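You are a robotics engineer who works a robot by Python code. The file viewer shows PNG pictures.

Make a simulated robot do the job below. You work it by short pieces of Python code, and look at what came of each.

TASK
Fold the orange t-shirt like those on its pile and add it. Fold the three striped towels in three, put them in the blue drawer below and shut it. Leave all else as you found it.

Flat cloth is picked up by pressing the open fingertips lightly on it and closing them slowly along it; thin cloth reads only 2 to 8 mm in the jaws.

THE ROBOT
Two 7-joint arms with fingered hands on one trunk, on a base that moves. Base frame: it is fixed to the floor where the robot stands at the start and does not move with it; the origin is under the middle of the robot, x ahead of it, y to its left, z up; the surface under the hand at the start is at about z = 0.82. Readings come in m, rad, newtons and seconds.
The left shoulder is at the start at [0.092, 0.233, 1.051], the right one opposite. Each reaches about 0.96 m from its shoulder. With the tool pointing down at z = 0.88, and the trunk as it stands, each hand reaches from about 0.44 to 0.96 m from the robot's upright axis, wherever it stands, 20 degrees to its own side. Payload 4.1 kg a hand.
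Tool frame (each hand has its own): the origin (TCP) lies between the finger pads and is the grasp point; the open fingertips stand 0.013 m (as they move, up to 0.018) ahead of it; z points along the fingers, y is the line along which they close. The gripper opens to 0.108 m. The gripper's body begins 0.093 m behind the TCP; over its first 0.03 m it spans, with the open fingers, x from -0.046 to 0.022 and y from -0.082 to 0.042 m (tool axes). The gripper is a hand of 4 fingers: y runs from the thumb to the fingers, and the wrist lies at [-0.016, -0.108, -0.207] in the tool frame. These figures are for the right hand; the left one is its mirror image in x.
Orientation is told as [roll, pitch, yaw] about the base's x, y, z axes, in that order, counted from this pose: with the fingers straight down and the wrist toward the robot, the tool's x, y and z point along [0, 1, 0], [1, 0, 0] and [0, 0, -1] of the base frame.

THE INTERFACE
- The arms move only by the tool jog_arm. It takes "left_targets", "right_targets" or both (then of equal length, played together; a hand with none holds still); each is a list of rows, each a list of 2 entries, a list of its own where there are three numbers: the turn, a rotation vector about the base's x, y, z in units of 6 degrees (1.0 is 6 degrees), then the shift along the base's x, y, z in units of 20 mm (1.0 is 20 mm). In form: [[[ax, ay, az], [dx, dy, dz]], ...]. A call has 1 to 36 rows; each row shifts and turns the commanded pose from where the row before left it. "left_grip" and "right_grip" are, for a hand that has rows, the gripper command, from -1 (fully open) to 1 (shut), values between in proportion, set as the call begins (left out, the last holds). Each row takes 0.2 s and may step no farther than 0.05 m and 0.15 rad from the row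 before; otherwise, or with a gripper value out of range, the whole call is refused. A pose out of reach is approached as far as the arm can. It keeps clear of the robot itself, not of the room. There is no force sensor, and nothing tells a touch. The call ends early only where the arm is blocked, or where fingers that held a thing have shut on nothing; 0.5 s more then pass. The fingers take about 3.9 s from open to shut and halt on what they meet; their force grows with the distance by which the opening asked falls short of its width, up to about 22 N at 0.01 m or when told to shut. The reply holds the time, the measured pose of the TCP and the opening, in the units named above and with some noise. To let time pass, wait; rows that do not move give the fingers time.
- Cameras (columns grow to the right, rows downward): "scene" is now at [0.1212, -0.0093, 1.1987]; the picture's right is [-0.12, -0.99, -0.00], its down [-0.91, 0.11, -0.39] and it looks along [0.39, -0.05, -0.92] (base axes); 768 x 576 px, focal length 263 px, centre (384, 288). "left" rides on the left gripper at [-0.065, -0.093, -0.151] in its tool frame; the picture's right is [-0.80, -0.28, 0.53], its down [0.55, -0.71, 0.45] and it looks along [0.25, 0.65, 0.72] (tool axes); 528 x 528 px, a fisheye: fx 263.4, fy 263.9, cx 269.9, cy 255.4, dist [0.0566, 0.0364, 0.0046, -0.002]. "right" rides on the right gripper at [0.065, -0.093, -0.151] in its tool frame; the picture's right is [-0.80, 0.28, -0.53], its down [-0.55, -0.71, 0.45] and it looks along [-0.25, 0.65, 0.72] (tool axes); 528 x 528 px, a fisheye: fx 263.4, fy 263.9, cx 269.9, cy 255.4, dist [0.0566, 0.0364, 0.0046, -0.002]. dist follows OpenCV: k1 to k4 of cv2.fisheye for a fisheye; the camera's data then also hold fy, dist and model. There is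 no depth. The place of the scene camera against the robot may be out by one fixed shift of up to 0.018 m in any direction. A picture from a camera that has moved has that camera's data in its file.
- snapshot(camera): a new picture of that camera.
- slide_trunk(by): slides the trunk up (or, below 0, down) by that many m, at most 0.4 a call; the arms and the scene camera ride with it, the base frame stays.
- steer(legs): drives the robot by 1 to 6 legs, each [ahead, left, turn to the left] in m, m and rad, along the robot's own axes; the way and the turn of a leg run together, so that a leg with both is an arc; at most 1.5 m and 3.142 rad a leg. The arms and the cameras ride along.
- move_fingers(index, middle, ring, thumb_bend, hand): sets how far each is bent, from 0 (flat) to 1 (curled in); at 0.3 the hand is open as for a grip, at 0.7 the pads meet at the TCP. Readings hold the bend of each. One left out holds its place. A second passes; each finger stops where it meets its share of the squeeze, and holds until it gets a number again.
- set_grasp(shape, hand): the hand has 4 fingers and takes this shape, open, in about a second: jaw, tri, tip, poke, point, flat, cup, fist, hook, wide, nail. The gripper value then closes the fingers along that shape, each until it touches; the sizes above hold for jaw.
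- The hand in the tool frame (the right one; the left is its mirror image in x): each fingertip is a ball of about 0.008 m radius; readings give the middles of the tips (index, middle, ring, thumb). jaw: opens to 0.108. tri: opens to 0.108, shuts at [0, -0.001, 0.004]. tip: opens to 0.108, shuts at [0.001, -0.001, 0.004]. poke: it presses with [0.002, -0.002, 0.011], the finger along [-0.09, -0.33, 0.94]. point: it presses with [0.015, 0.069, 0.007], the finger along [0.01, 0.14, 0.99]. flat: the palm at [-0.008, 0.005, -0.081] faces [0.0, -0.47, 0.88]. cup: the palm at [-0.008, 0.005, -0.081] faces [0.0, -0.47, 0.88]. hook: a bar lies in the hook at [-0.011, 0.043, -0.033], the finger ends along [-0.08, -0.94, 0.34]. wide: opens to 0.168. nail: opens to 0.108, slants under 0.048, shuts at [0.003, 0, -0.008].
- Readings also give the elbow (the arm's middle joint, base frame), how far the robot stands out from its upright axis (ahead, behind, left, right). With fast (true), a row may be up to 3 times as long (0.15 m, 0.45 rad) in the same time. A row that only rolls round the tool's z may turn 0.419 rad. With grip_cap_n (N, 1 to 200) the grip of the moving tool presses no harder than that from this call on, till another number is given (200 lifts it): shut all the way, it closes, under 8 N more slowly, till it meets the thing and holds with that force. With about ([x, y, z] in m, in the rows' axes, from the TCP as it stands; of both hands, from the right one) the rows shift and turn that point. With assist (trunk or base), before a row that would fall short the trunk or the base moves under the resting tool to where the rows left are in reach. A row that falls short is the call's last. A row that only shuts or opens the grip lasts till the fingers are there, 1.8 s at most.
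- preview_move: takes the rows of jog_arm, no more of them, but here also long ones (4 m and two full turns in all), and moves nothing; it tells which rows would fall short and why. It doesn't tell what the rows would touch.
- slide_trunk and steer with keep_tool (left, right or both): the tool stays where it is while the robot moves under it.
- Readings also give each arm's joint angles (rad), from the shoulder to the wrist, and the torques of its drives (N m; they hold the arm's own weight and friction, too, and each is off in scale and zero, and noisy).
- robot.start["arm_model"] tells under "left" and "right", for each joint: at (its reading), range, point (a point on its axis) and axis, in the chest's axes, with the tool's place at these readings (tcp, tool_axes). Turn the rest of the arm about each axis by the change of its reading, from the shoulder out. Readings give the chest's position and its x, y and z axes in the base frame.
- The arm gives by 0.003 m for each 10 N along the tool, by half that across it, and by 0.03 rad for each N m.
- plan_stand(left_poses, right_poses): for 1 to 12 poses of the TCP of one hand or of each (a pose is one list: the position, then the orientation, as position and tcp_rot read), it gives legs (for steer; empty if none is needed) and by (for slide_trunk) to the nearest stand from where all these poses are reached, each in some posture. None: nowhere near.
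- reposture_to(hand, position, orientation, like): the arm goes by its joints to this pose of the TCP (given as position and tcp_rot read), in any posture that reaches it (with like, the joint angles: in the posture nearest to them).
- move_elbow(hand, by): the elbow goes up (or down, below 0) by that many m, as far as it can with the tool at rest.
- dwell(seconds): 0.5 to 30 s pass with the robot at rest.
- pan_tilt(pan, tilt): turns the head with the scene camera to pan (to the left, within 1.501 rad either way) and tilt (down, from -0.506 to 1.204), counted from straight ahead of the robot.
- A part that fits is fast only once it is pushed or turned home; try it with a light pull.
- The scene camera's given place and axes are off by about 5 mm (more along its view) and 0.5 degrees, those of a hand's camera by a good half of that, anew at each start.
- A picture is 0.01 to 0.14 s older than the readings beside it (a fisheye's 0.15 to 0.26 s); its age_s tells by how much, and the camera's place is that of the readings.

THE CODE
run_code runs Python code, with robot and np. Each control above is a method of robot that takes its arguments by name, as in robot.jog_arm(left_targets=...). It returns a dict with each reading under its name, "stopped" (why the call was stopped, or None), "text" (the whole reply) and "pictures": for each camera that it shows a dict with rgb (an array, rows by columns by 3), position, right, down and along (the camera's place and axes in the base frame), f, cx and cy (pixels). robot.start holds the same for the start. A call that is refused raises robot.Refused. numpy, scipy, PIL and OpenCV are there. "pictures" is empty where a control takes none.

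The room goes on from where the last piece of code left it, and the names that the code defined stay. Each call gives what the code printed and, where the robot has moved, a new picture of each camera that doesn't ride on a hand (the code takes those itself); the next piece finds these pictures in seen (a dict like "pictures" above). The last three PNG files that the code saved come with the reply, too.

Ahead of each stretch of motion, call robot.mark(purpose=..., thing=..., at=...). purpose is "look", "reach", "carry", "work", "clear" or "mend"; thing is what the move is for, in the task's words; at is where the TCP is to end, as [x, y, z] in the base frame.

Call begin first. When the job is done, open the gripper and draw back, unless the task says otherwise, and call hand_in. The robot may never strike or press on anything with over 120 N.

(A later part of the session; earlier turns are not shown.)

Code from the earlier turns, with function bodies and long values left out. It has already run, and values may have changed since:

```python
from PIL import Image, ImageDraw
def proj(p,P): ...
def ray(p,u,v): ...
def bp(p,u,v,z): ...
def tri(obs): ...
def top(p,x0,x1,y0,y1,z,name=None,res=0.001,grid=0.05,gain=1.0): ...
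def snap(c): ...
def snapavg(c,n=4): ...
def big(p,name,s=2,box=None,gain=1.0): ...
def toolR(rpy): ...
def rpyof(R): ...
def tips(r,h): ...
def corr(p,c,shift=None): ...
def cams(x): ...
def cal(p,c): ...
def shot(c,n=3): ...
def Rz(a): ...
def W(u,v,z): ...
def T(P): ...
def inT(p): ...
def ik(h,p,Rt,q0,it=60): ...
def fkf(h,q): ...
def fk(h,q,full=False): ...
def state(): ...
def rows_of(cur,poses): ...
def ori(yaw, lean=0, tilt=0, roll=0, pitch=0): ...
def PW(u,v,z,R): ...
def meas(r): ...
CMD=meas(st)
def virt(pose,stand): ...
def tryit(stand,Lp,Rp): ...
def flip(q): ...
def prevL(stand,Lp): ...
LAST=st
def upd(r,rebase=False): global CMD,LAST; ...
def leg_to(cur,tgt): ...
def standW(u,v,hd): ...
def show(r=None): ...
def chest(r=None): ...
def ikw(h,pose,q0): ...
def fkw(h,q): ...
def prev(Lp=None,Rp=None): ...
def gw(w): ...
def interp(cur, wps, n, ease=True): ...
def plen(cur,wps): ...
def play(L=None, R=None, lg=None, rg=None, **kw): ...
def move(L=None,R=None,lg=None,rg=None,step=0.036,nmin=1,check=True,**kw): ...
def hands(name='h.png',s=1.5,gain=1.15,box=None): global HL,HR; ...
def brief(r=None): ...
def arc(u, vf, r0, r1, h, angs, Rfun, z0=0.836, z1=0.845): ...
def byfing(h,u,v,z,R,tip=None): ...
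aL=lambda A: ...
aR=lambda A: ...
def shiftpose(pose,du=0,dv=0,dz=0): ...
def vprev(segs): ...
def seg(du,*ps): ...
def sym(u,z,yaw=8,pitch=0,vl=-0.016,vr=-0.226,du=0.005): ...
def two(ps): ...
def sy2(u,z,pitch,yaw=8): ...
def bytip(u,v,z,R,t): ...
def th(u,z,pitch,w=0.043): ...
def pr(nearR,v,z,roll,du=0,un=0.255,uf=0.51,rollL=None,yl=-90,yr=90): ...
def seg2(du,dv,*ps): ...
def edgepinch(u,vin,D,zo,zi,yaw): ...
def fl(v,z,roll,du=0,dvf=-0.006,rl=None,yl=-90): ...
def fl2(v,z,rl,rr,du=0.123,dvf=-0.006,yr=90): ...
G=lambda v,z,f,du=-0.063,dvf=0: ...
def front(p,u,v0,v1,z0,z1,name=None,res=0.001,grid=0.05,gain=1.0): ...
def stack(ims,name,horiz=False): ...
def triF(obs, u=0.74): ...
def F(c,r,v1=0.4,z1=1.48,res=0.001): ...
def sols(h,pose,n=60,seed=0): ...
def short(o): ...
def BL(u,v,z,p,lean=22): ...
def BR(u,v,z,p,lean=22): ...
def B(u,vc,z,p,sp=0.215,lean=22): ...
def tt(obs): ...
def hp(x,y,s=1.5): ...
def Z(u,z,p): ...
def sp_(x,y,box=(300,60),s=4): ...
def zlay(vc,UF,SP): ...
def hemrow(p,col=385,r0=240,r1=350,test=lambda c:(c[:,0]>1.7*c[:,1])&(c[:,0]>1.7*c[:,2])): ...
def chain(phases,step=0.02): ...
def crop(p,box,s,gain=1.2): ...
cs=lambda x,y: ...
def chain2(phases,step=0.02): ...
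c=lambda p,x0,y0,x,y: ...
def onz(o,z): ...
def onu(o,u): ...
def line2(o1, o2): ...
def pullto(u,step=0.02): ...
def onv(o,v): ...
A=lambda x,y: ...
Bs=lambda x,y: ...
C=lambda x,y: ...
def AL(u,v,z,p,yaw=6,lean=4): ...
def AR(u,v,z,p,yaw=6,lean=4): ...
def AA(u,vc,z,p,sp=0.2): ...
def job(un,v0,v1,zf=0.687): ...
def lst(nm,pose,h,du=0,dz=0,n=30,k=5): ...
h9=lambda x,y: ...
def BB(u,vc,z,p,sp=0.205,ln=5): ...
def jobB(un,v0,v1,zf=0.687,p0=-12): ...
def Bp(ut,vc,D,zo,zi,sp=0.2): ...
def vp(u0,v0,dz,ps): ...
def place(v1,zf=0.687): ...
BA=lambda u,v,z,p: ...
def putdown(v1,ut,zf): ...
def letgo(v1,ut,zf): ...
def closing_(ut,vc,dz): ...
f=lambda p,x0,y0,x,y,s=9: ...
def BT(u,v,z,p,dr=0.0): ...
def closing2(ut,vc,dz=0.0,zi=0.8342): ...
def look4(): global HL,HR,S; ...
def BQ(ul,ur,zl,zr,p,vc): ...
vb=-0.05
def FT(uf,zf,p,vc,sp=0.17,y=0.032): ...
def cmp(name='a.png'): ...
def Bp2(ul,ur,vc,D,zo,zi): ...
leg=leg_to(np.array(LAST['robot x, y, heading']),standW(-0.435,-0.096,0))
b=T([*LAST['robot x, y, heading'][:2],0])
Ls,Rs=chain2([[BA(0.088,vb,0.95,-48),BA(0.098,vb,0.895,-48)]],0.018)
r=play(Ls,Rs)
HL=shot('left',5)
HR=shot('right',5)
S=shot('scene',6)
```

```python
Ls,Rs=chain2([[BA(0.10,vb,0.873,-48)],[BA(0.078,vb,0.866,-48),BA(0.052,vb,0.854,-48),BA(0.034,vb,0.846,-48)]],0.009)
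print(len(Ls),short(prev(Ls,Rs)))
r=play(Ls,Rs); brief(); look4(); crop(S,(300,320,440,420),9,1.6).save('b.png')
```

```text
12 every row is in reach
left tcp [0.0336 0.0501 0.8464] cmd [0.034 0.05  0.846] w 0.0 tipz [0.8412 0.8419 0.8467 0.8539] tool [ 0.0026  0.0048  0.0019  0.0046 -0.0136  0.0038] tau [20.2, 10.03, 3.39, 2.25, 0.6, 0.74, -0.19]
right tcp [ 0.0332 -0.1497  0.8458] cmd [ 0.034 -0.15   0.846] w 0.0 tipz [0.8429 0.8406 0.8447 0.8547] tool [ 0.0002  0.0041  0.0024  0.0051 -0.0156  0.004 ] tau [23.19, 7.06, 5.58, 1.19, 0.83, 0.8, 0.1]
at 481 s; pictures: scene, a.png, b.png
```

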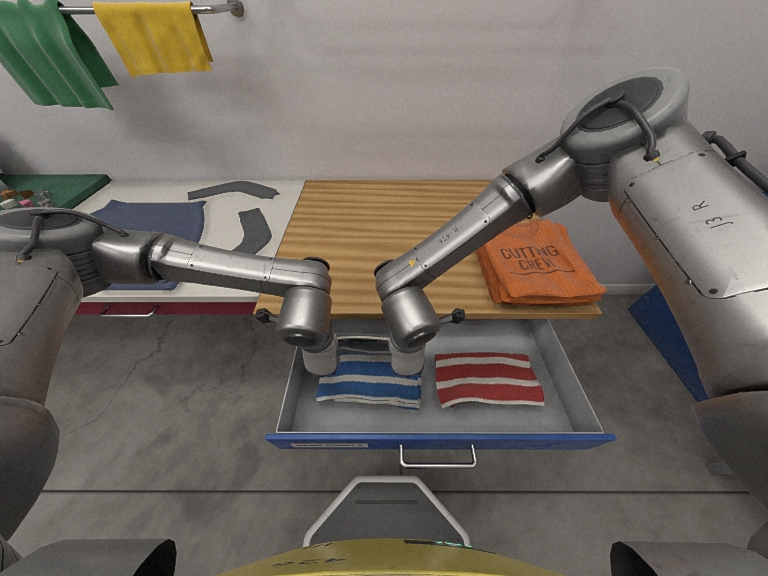

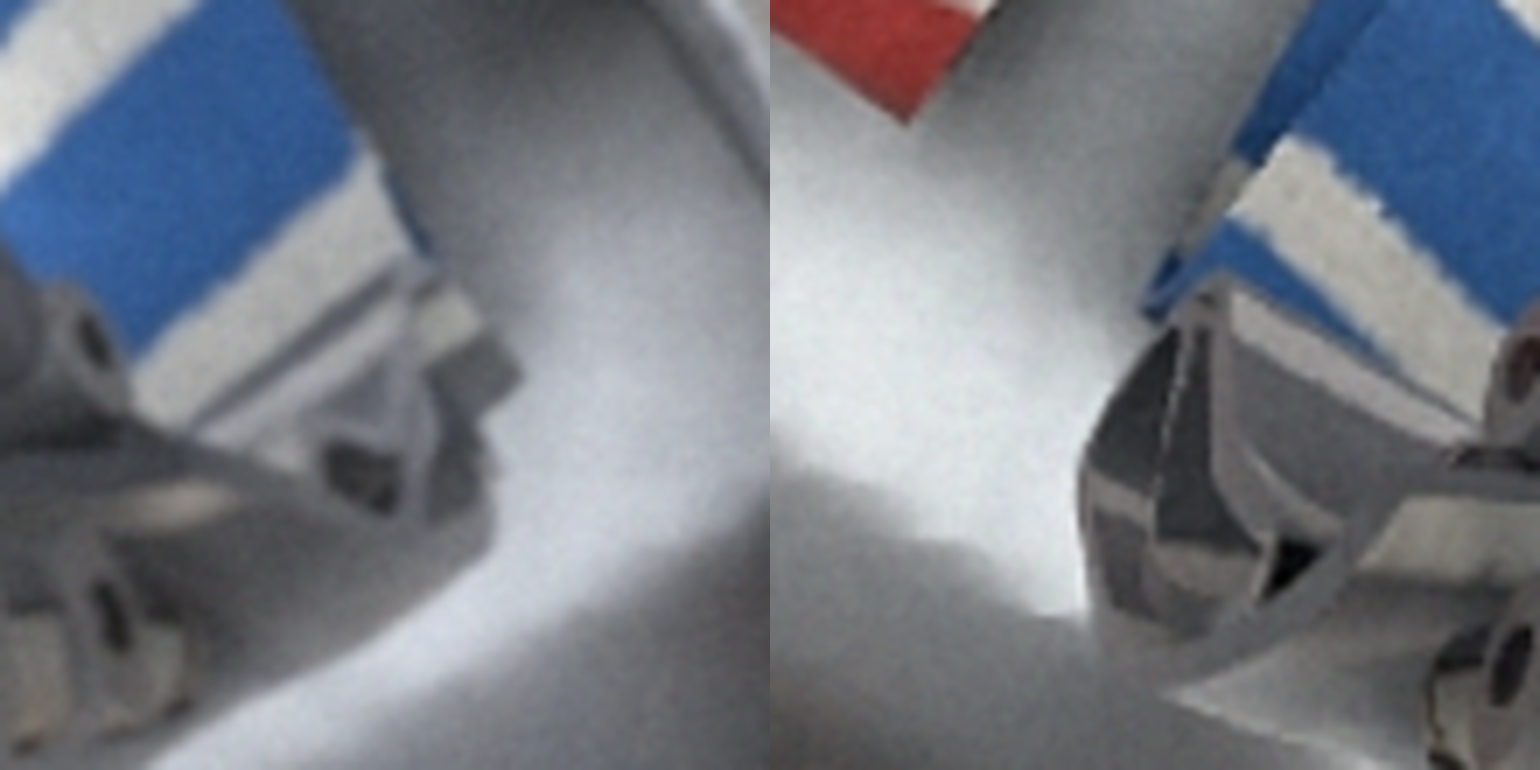

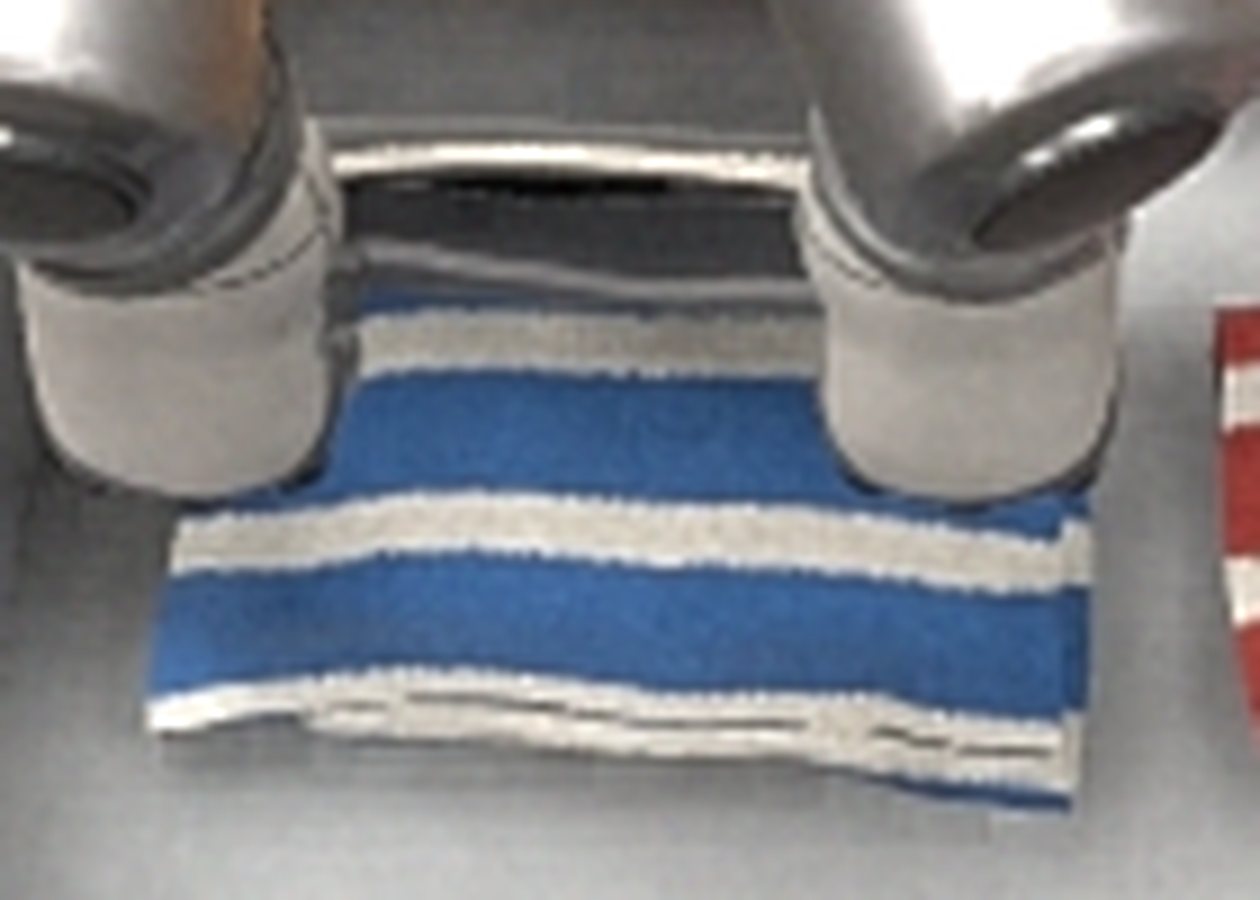

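```python
print('L end',[onz(f(HL,260,230,523,375,7),z) for z in (0.70,0.712)],'knee',onz(f(HL,260,230,400,265,7),0.73),'fold',onz(f(HL,260,230,425,370,7),0.735))
print('R knee',onz(f(HR,150,230,1220-770,275,7),0.73),'fold',onz(f(HR,150,230,1150-770,335,7),0.73))
hands('h.png',1.5,1.5)
stack([crop(HL,(100,280,280,420),4.5,1.6),crop(HR,(270,300,450,440),4.5,2.2)],'c.png',True)
```

```text
L end [array([0.0912, 0.0825, 0.7   ]), array([0.0871, 0.0838, 0.712 ])] knee [0.0543 0.0794 0.73  ] fold [0.0698 0.0737 0.735 ]
R knee [ 0.0574 -0.1814  0.73  ] fold [ 0.0718 -0.1851  0.73  ]
at 481 s; pictures: h.png, c.png
```

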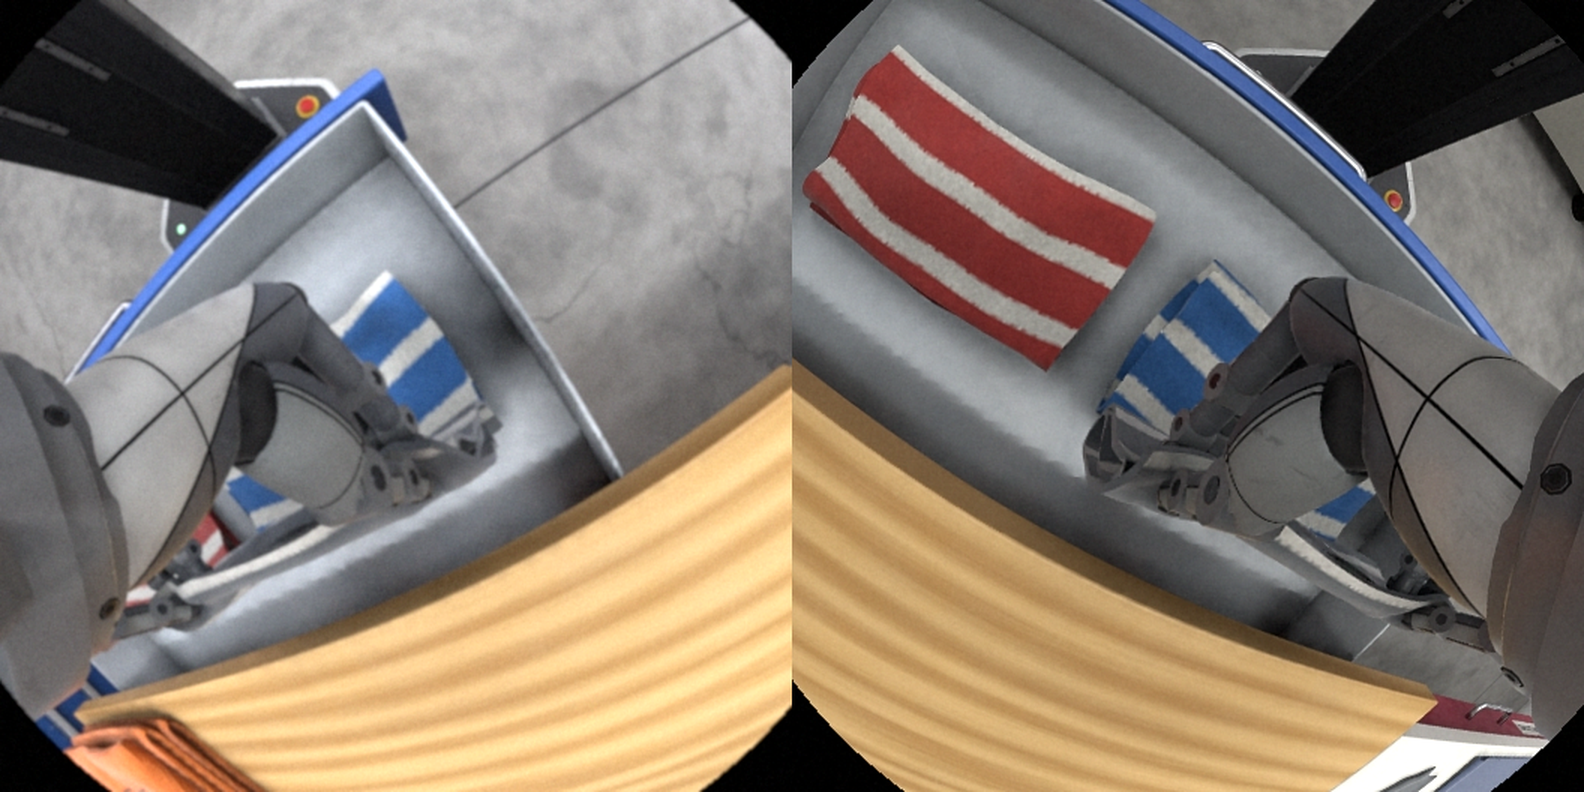

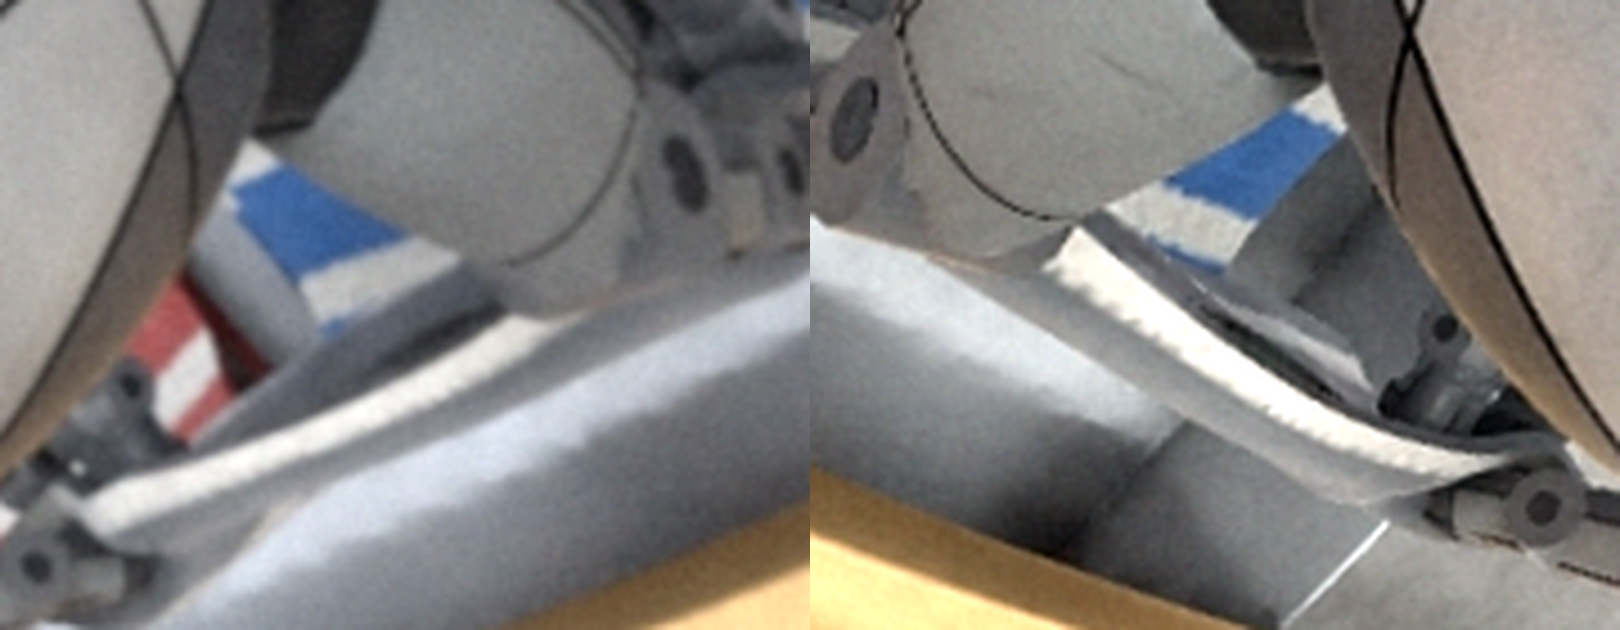

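```python
pts1=[(0.041,0.041,0.844,0.844,-48),(0.048,0.048,0.839,0.839,-48),(0.05,0.05,0.83,0.83,-47),(0.047,0.047,0.821,0.821,-46)]
pts2=[(0.036,0.036,0.811,0.811,-43),(0.016,0.016,0.794,0.794,-38),(-0.004,-0.004,0.771,0.771,-32),(-0.020,-0.020,0.751,0.751,-27),(-0.027,-0.027,0.742,0.742,-25)]
L1,R1=two([BQ(*p,vb) for p in pts1])
sv=dict(CMD); CMD['left'],CMD['right']=L1[-1],R1[-1]
L2,R2=chain2([[BQ(*p,vb) for p in pts2]],0.015); CMD.update(sv)
Ls,Rs=L1+L2,R1+R2
print(len(Ls),short(prev(Ls,Rs)))
r=play(Ls,Rs); brief(); hands('h.png',1.5,1.5)
```

```text
13 every row is in reach
left tcp [-0.0269  0.0493  0.743 ] cmd [-0.027  0.05   0.742] w 0.0 tipz [0.7368 0.7381 0.7436 0.7453] tool [ 0.0043  0.0048  0.0019  0.0046 -0.0136  0.0038] tau [19.32, 8.8, 3.06, 2.98, 0.69, 0.82, -0.11]
right tcp [-0.0267 -0.1501  0.743 ] cmd [-0.027 -0.15   0.742] w 0.0 tipz [0.7369 0.7356 0.7419 0.7443] tool [ 0.0033  0.0052  0.0048  0.0059 -0.0132  0.0048] tau [22.08, 5.78, 5.59, 2.51, 0.87, 0.83, 0.07]
at 484 s; pictures: scene, h.png
```

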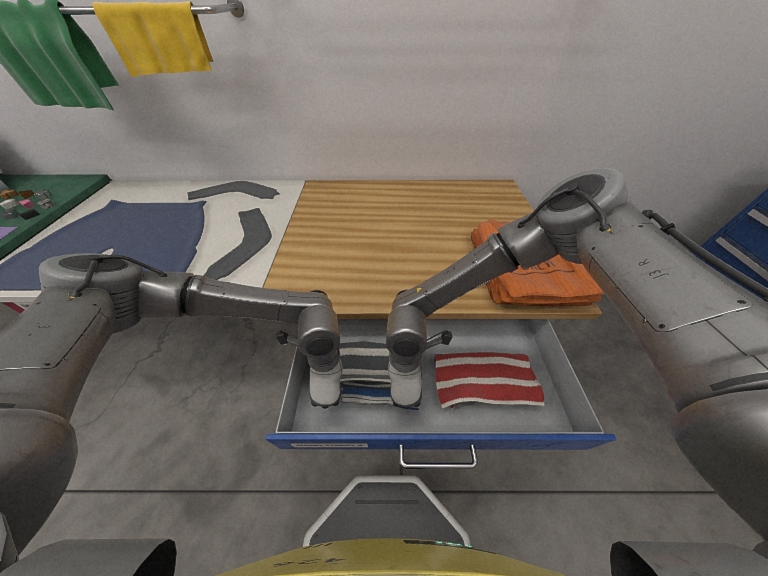

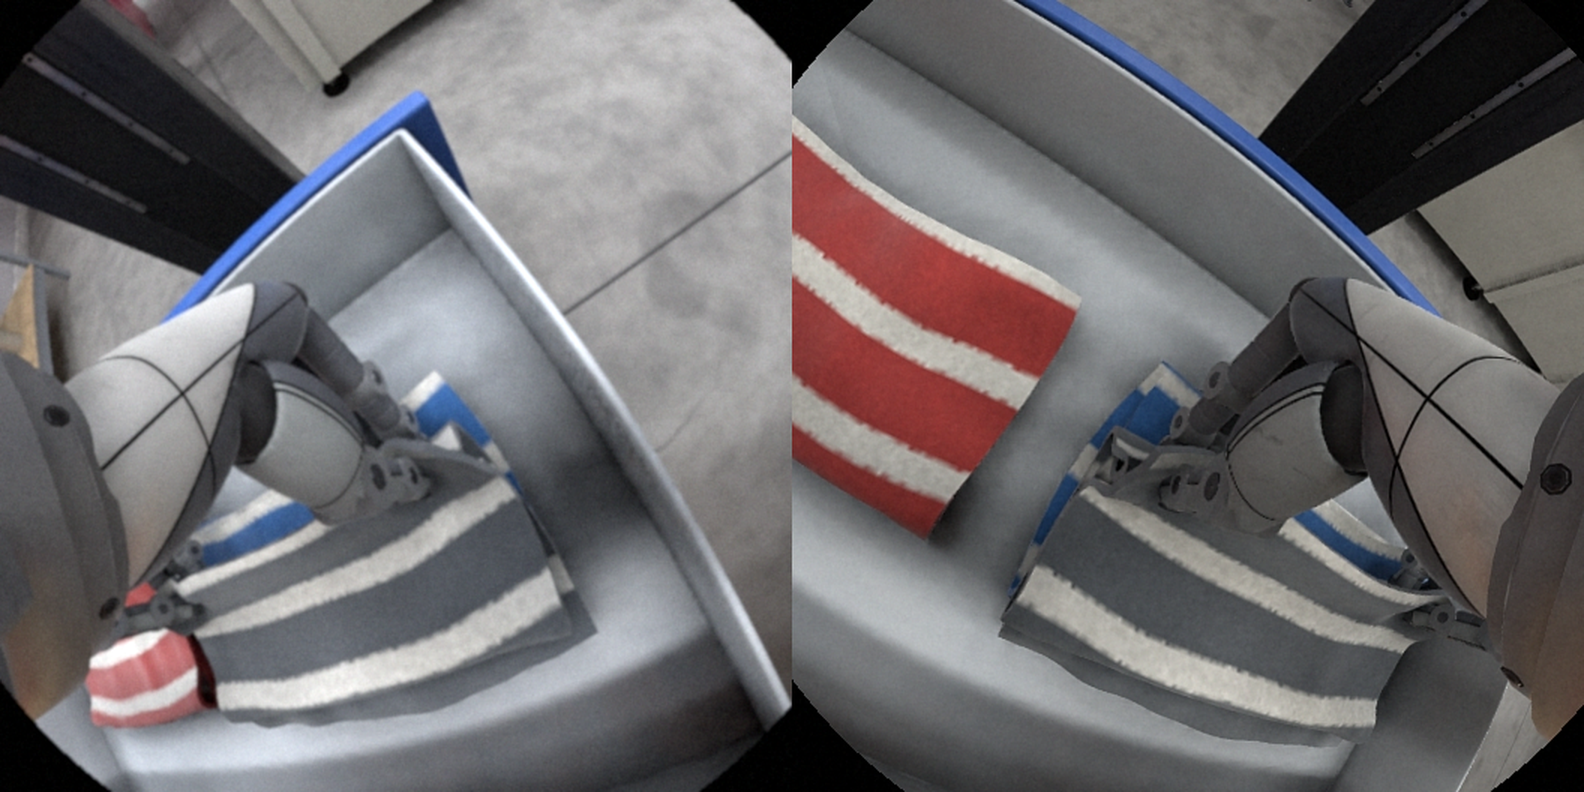

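```python
HL=shot('left',5);HR=shot('right',5)
stack([crop(HL,(240,260,420,450),4.6,1.8),crop(HR,(120,260,300,450),4.6,2.4)],'a.png',True)
for z in (0.70,0.71,0.72): print(z,'L end',onz(hp(597,631),z),'L fold',onz(hp(572,635),z),'R end',onz(hp(998,637),z),'R fold',onz(hp(1003,620),z))
```

```text
0.7 L end [0.1049 0.0814 0.7   ] L fold [0.1006 0.0682 0.7   ] R end [ 0.1024 -0.1786  0.7   ] R fold [ 0.0921 -0.1808  0.7   ]
0.71 L end [0.0999 0.083  0.71  ] L fold [0.0958 0.0704 0.71  ] R end [ 0.097  -0.1801  0.71  ] R fold [ 0.0872 -0.1822  0.71  ]
0.72 L end [0.0948 0.0846 0.72  ] L fold [0.0909 0.0726 0.72  ] R end [ 0.0916 -0.1817  0.72  ] R fold [ 0.0823 -0.1837  0.72  ]
at 484 s; pictures: a.png
```

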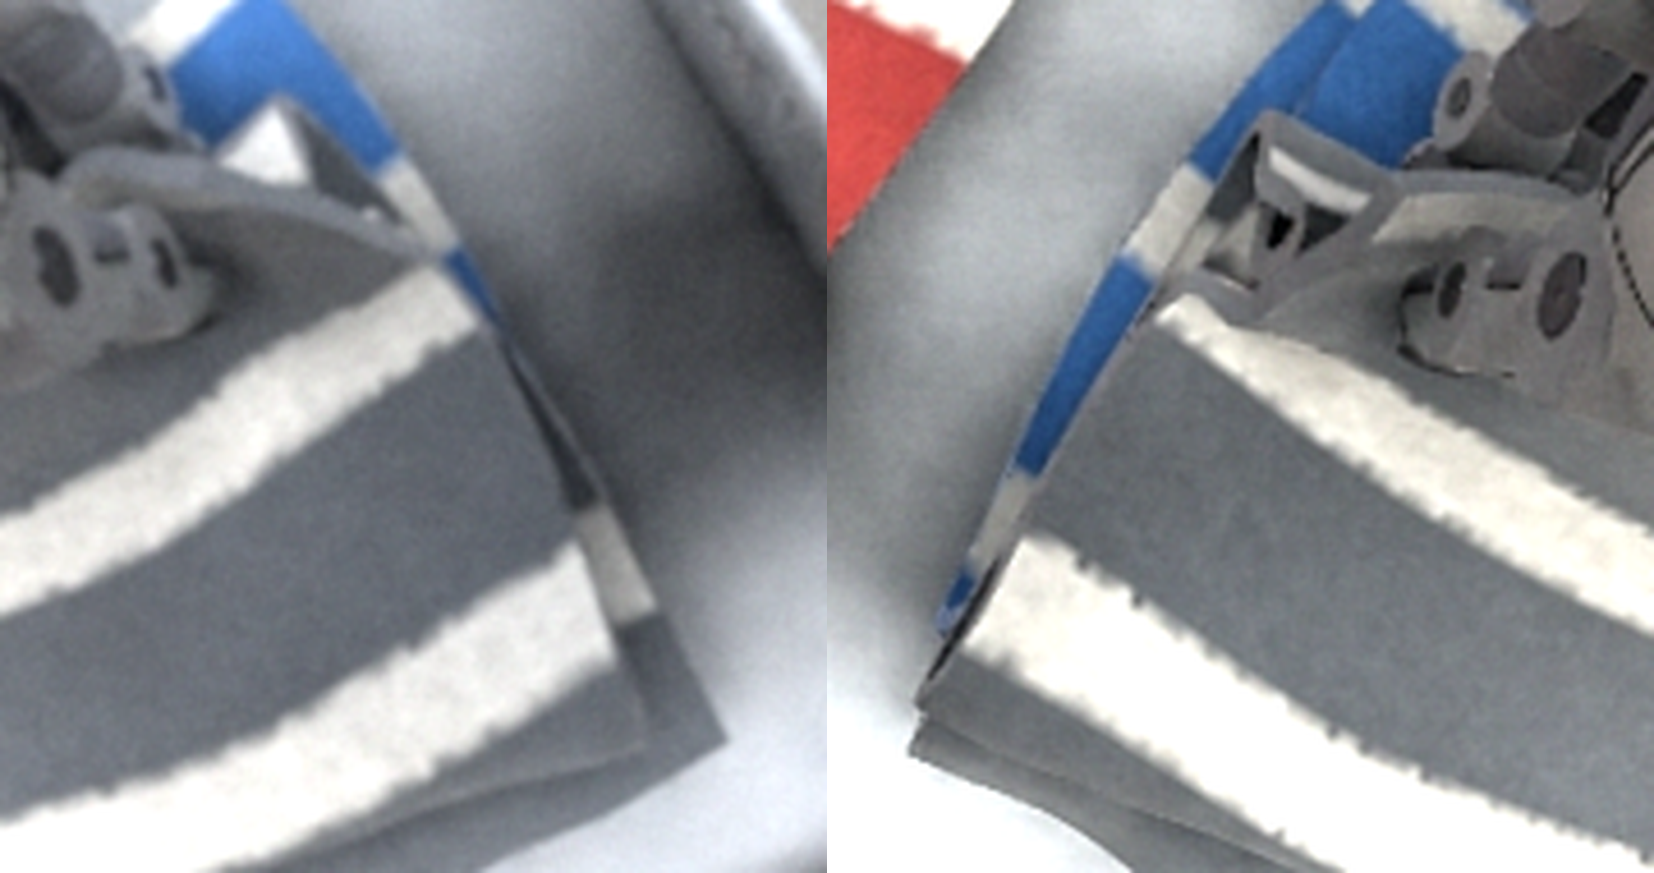

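```python
robot.mark(purpose='clear',thing='grey striped towel',at=list(W(-0.05,vb+0.1,0.82)))
rel=[BQ(u,u,z,z,p,vb) for u,z,p in [(-0.027,0.741,-24),(-0.027,0.740,-23),(-0.027,0.740,-21),(-0.028,0.740,-20),(-0.030,0.741,-19),(-0.032,0.742,-18),(-0.035,0.743,-17),(-0.039,0.744,-16),(-0.044,0.745,-15),(-0.049,0.746,-15)]]
Ls,Rs=two(rel); r=play(Ls,Rs,gw(0.048),gw(0.048)); brief(); hands('h.png',1.5,1.5)
```

```text
left tcp [-0.0496  0.05    0.7465] cmd [-0.049  0.05   0.746] w 0.0482 tipz [0.7348 0.7346 0.7378 0.7533] tool [ 0.0303  0.004   0.0314  0.0039 -0.0325  0.0017] tau [20.53, 8.08, 4.31, 3.76, 1.12, 0.48, -0.32]
right tcp [-0.0494 -0.1505  0.7467] cmd [-0.049 -0.15   0.746] w 0.0473 tipz [0.7334 0.7344 0.7383 0.7522] tool [ 0.0311  0.0054  0.0322  0.004  -0.0321  0.003 ] tau [22.94, 5.2, 7.79, 2.76, 1.18, 0.55, -0.01]
at 486 s; pictures: scene, h.png
```

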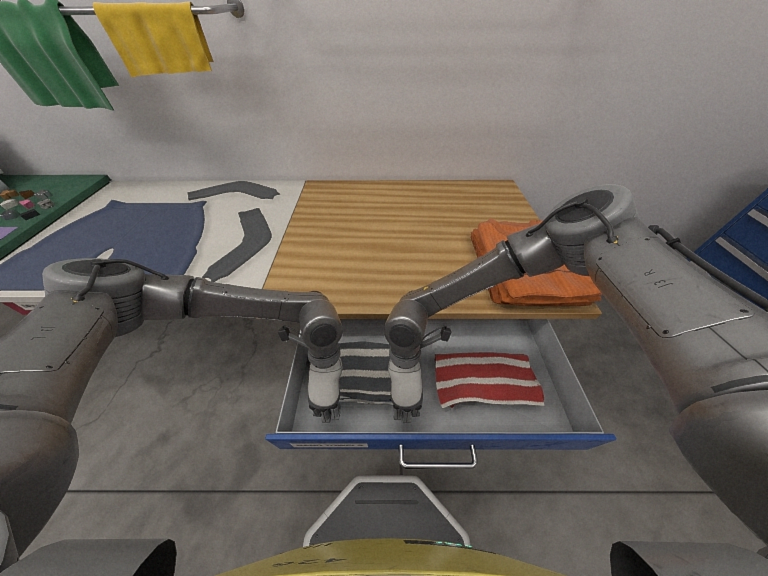

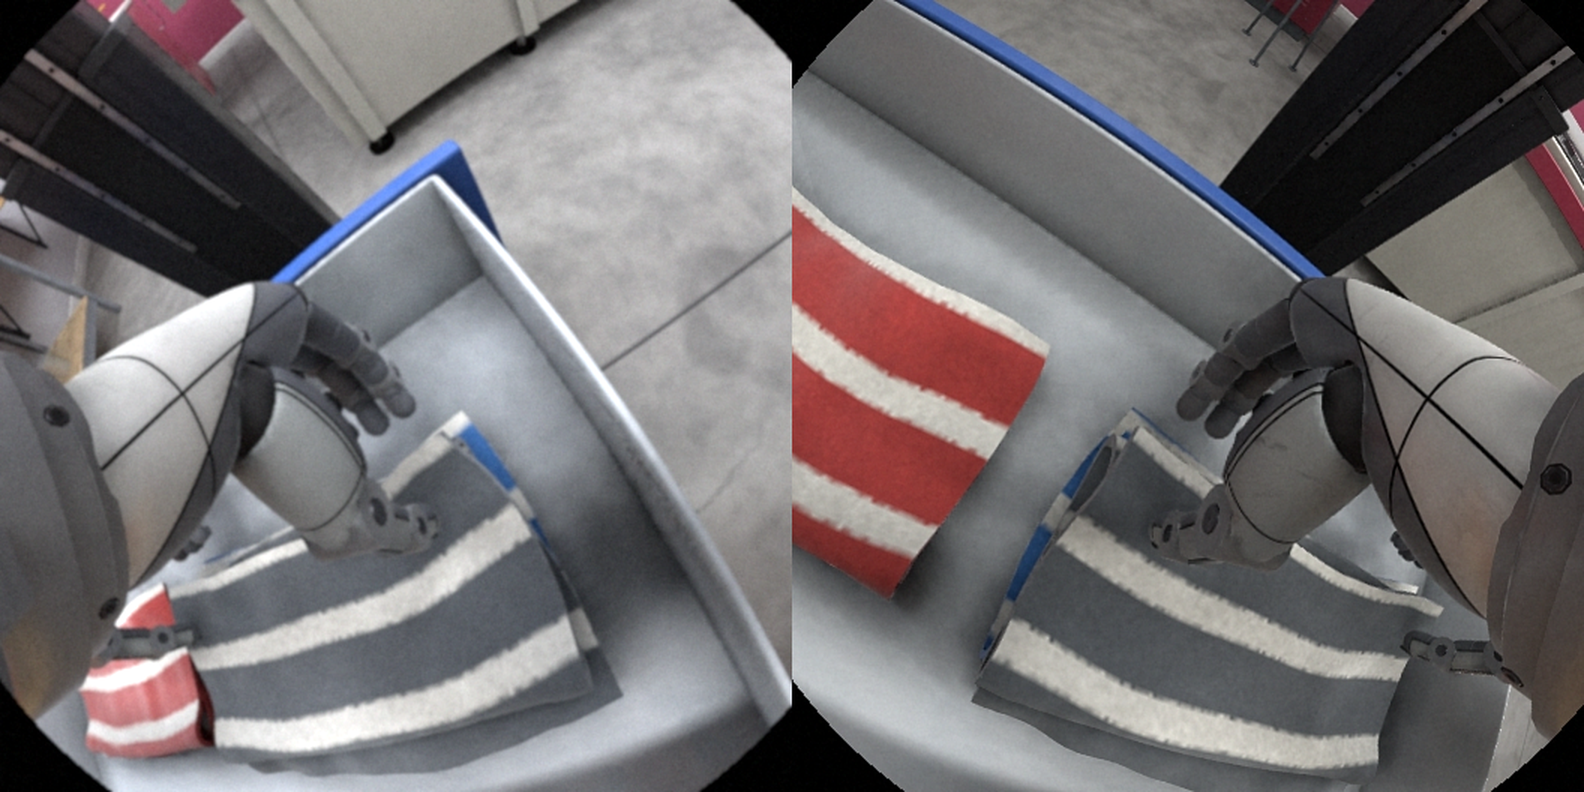

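```python
b=T([*LAST['robot x, y, heading'][:2],0])
Lp=[BL(-0.052,0.05,0.77,-15,0),BL(-0.045,0.06,0.84,-18,0),BL(-0.03,0.13,0.92,-25,0),BL(-0.02,0.22,0.96,-30,0)]
Rp=[BR(-0.052,-0.15,0.77,-15,0),BR(-0.05,-0.16,0.84,-20,0),BR(-0.06,-0.19,0.885,-38,0),BR(-0.08,-0.212,0.89,-55,0)]
print(short(prev(Lp,Rp)))
for u0 in (-0.56,-0.60,-0.63):
    du=u0-b[0]
    R2=Rp+[shiftpose(p,-du,0,0) for p in [BR(-0.24,-0.212,0.80,-70,0),BR(-0.24,-0.212,0.717,-76,0),BR(-0.17,-0.212,0.717,-76,0),BR(0.0,-0.212,0.717,-76,0),BR(0.162,-0.212,0.717,-76,0)]]
    print(u0,short(prev(Lp+[Lp[-1]]*5,R2)))
```

```text
every row is in reach
-0.56 every row is in reach
-0.6 every row is in reach
-0.63 every row is in reach
at 486 s; pictures: scene
```

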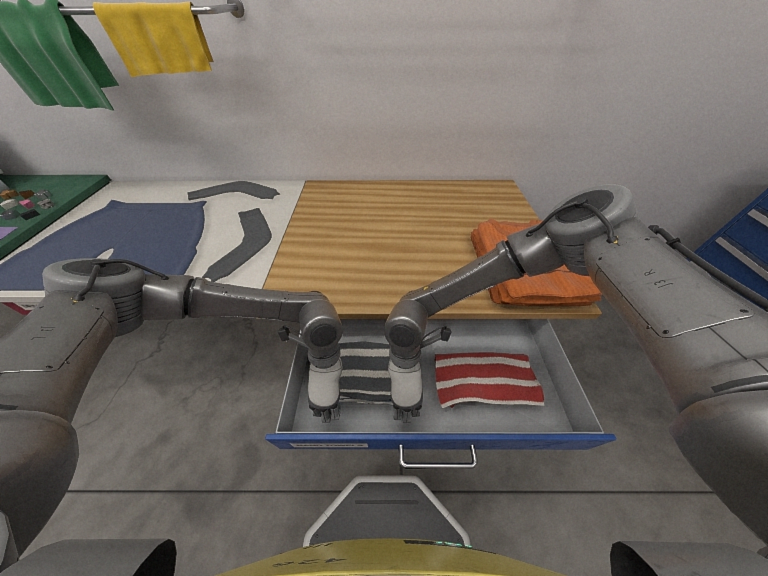

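```python
robot.mark(purpose='clear',thing='grey striped towel',at=list(W(-0.08,-0.212,0.89)))
r=move(Lp,Rp,step=0.03); brief(); hands('h.png',1.5,1.5); S=shot('scene',6)
stack([top(inT(S),-0.15,0.15,-0.57,0.15,0.72,res=0.0005,gain=1.4),top(inT(HL),-0.15,0.15,-0.57,0.15,0.72,res=0.0005,gain=1.4)],'a.png')
```

```text
left tcp [-0.0205  0.22    0.9603] cmd [-0.02  0.22  0.96] w 0.0482 tipz [0.9416 0.9412 0.9441 0.9751] tool [ 0.0303  0.004   0.0314  0.0039 -0.0325  0.0017] tau [15.0, 9.79, 4.02, 1.21, 0.92, 0.28, -0.26]
right tcp [-0.0814 -0.2117  0.8903] cmd [-0.08  -0.212  0.89 ] w 0.0473 tipz [0.8618 0.8617 0.8646 0.9148] tool [ 0.0311  0.0054  0.0322  0.004  -0.0321  0.003 ] tau [18.94, 4.82, 4.82, 3.88, 0.79, 0.59, 0.0]
at 490 s; pictures: scene, h.png, a.png
```

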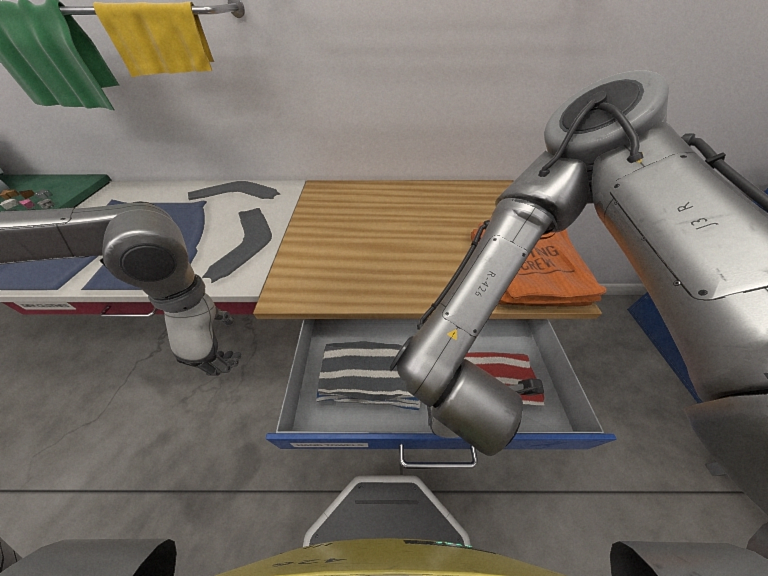

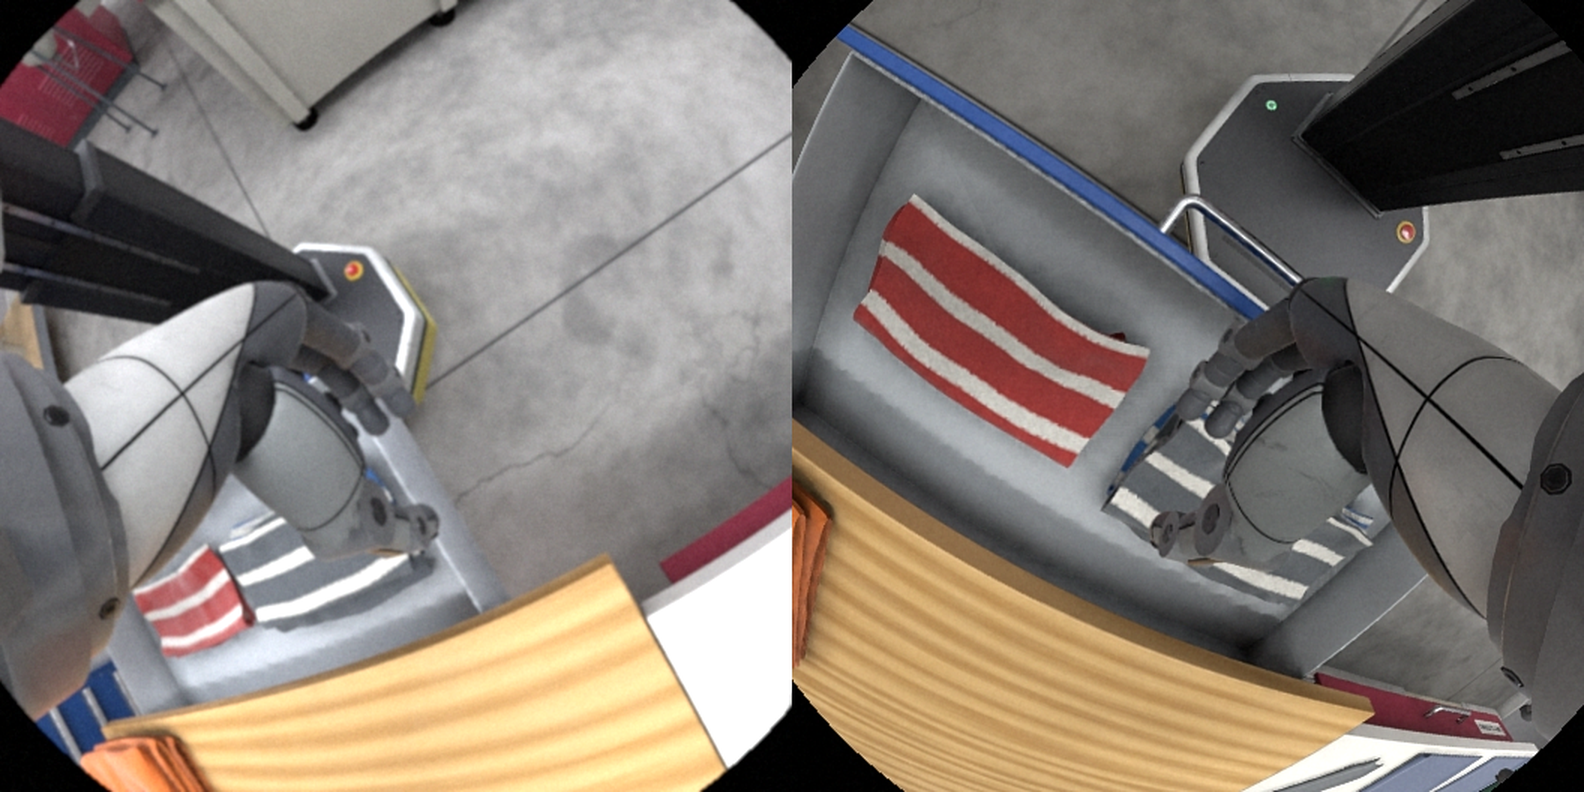

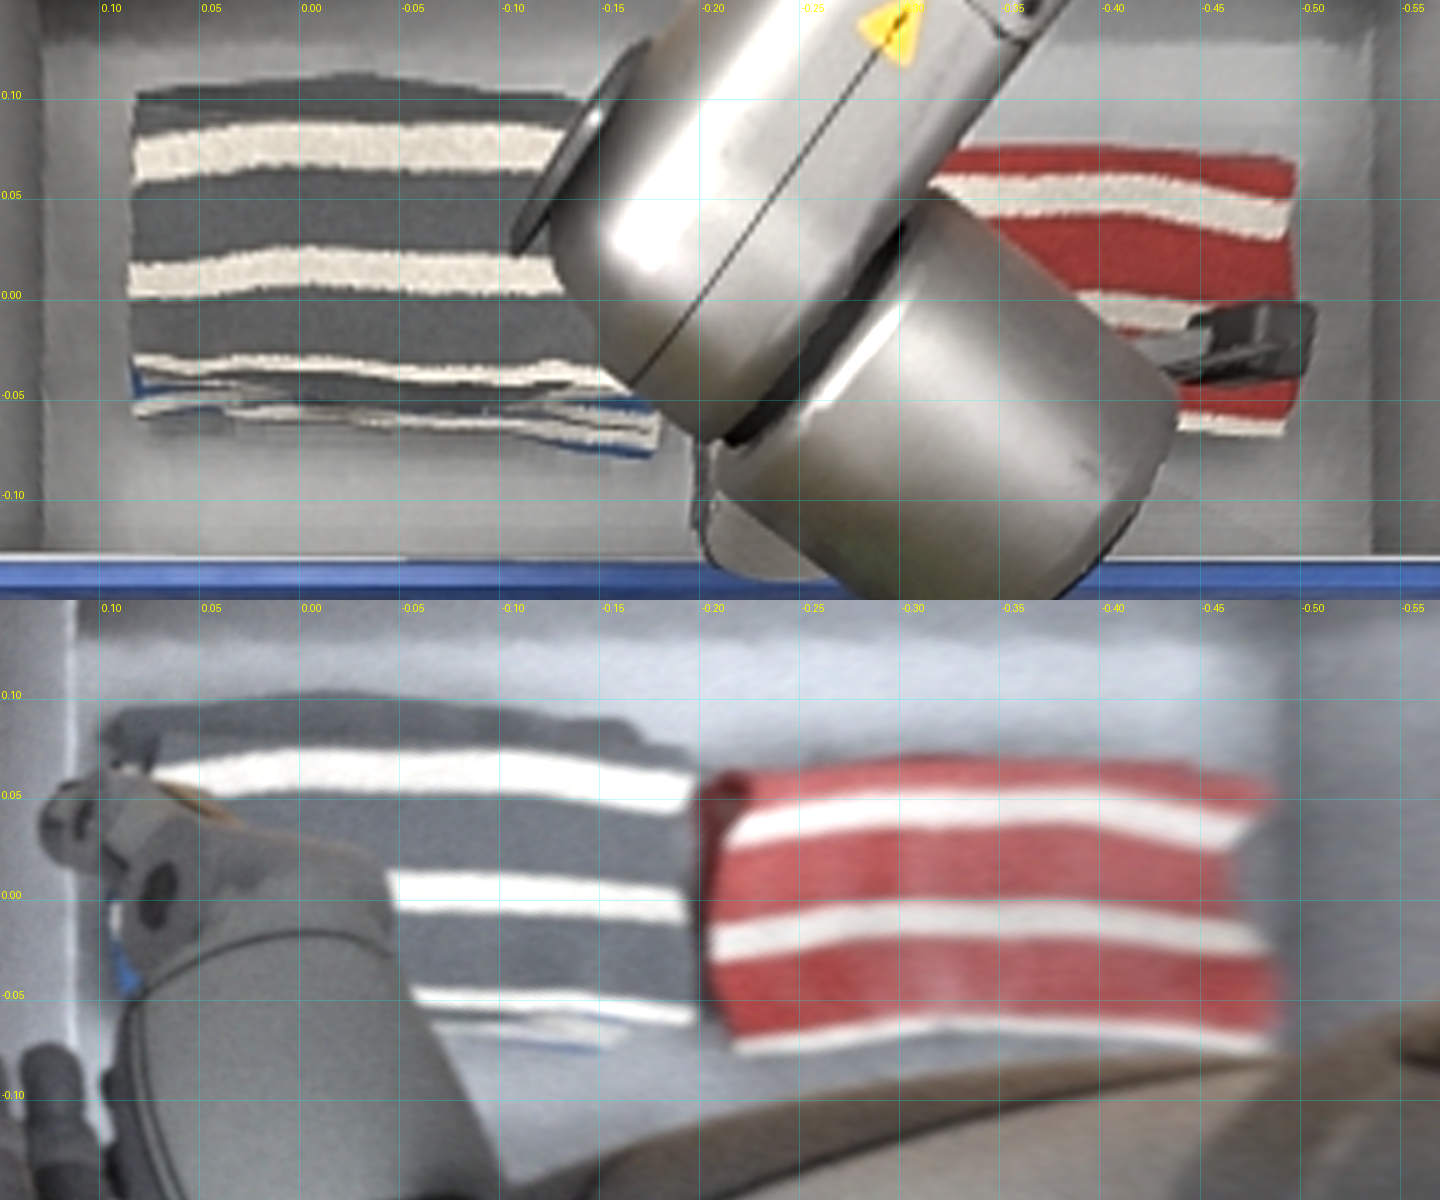

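```python
HR=shot('right',8);HL=shot('left',8)
stack([crop(HR,(150,190,310,370),5,2.2),crop(HL,(85,320,300,445),4,1.6)],'a.png',True)
crop(S,(305,330,430,420),10,1.6).save('b.png')
print('handle',onz(hp(1190,202),0.726),onz(hp(1295,278),0.726), onz(f(S,0,0,438,465,1),0.726))
```

```text
handle [-0.1952 -0.2828  0.726 ] [-0.2001 -0.1781  0.726 ] [-0.1941 -0.2064  0.726 ]
at 490 s; pictures: a.png, b.png
```

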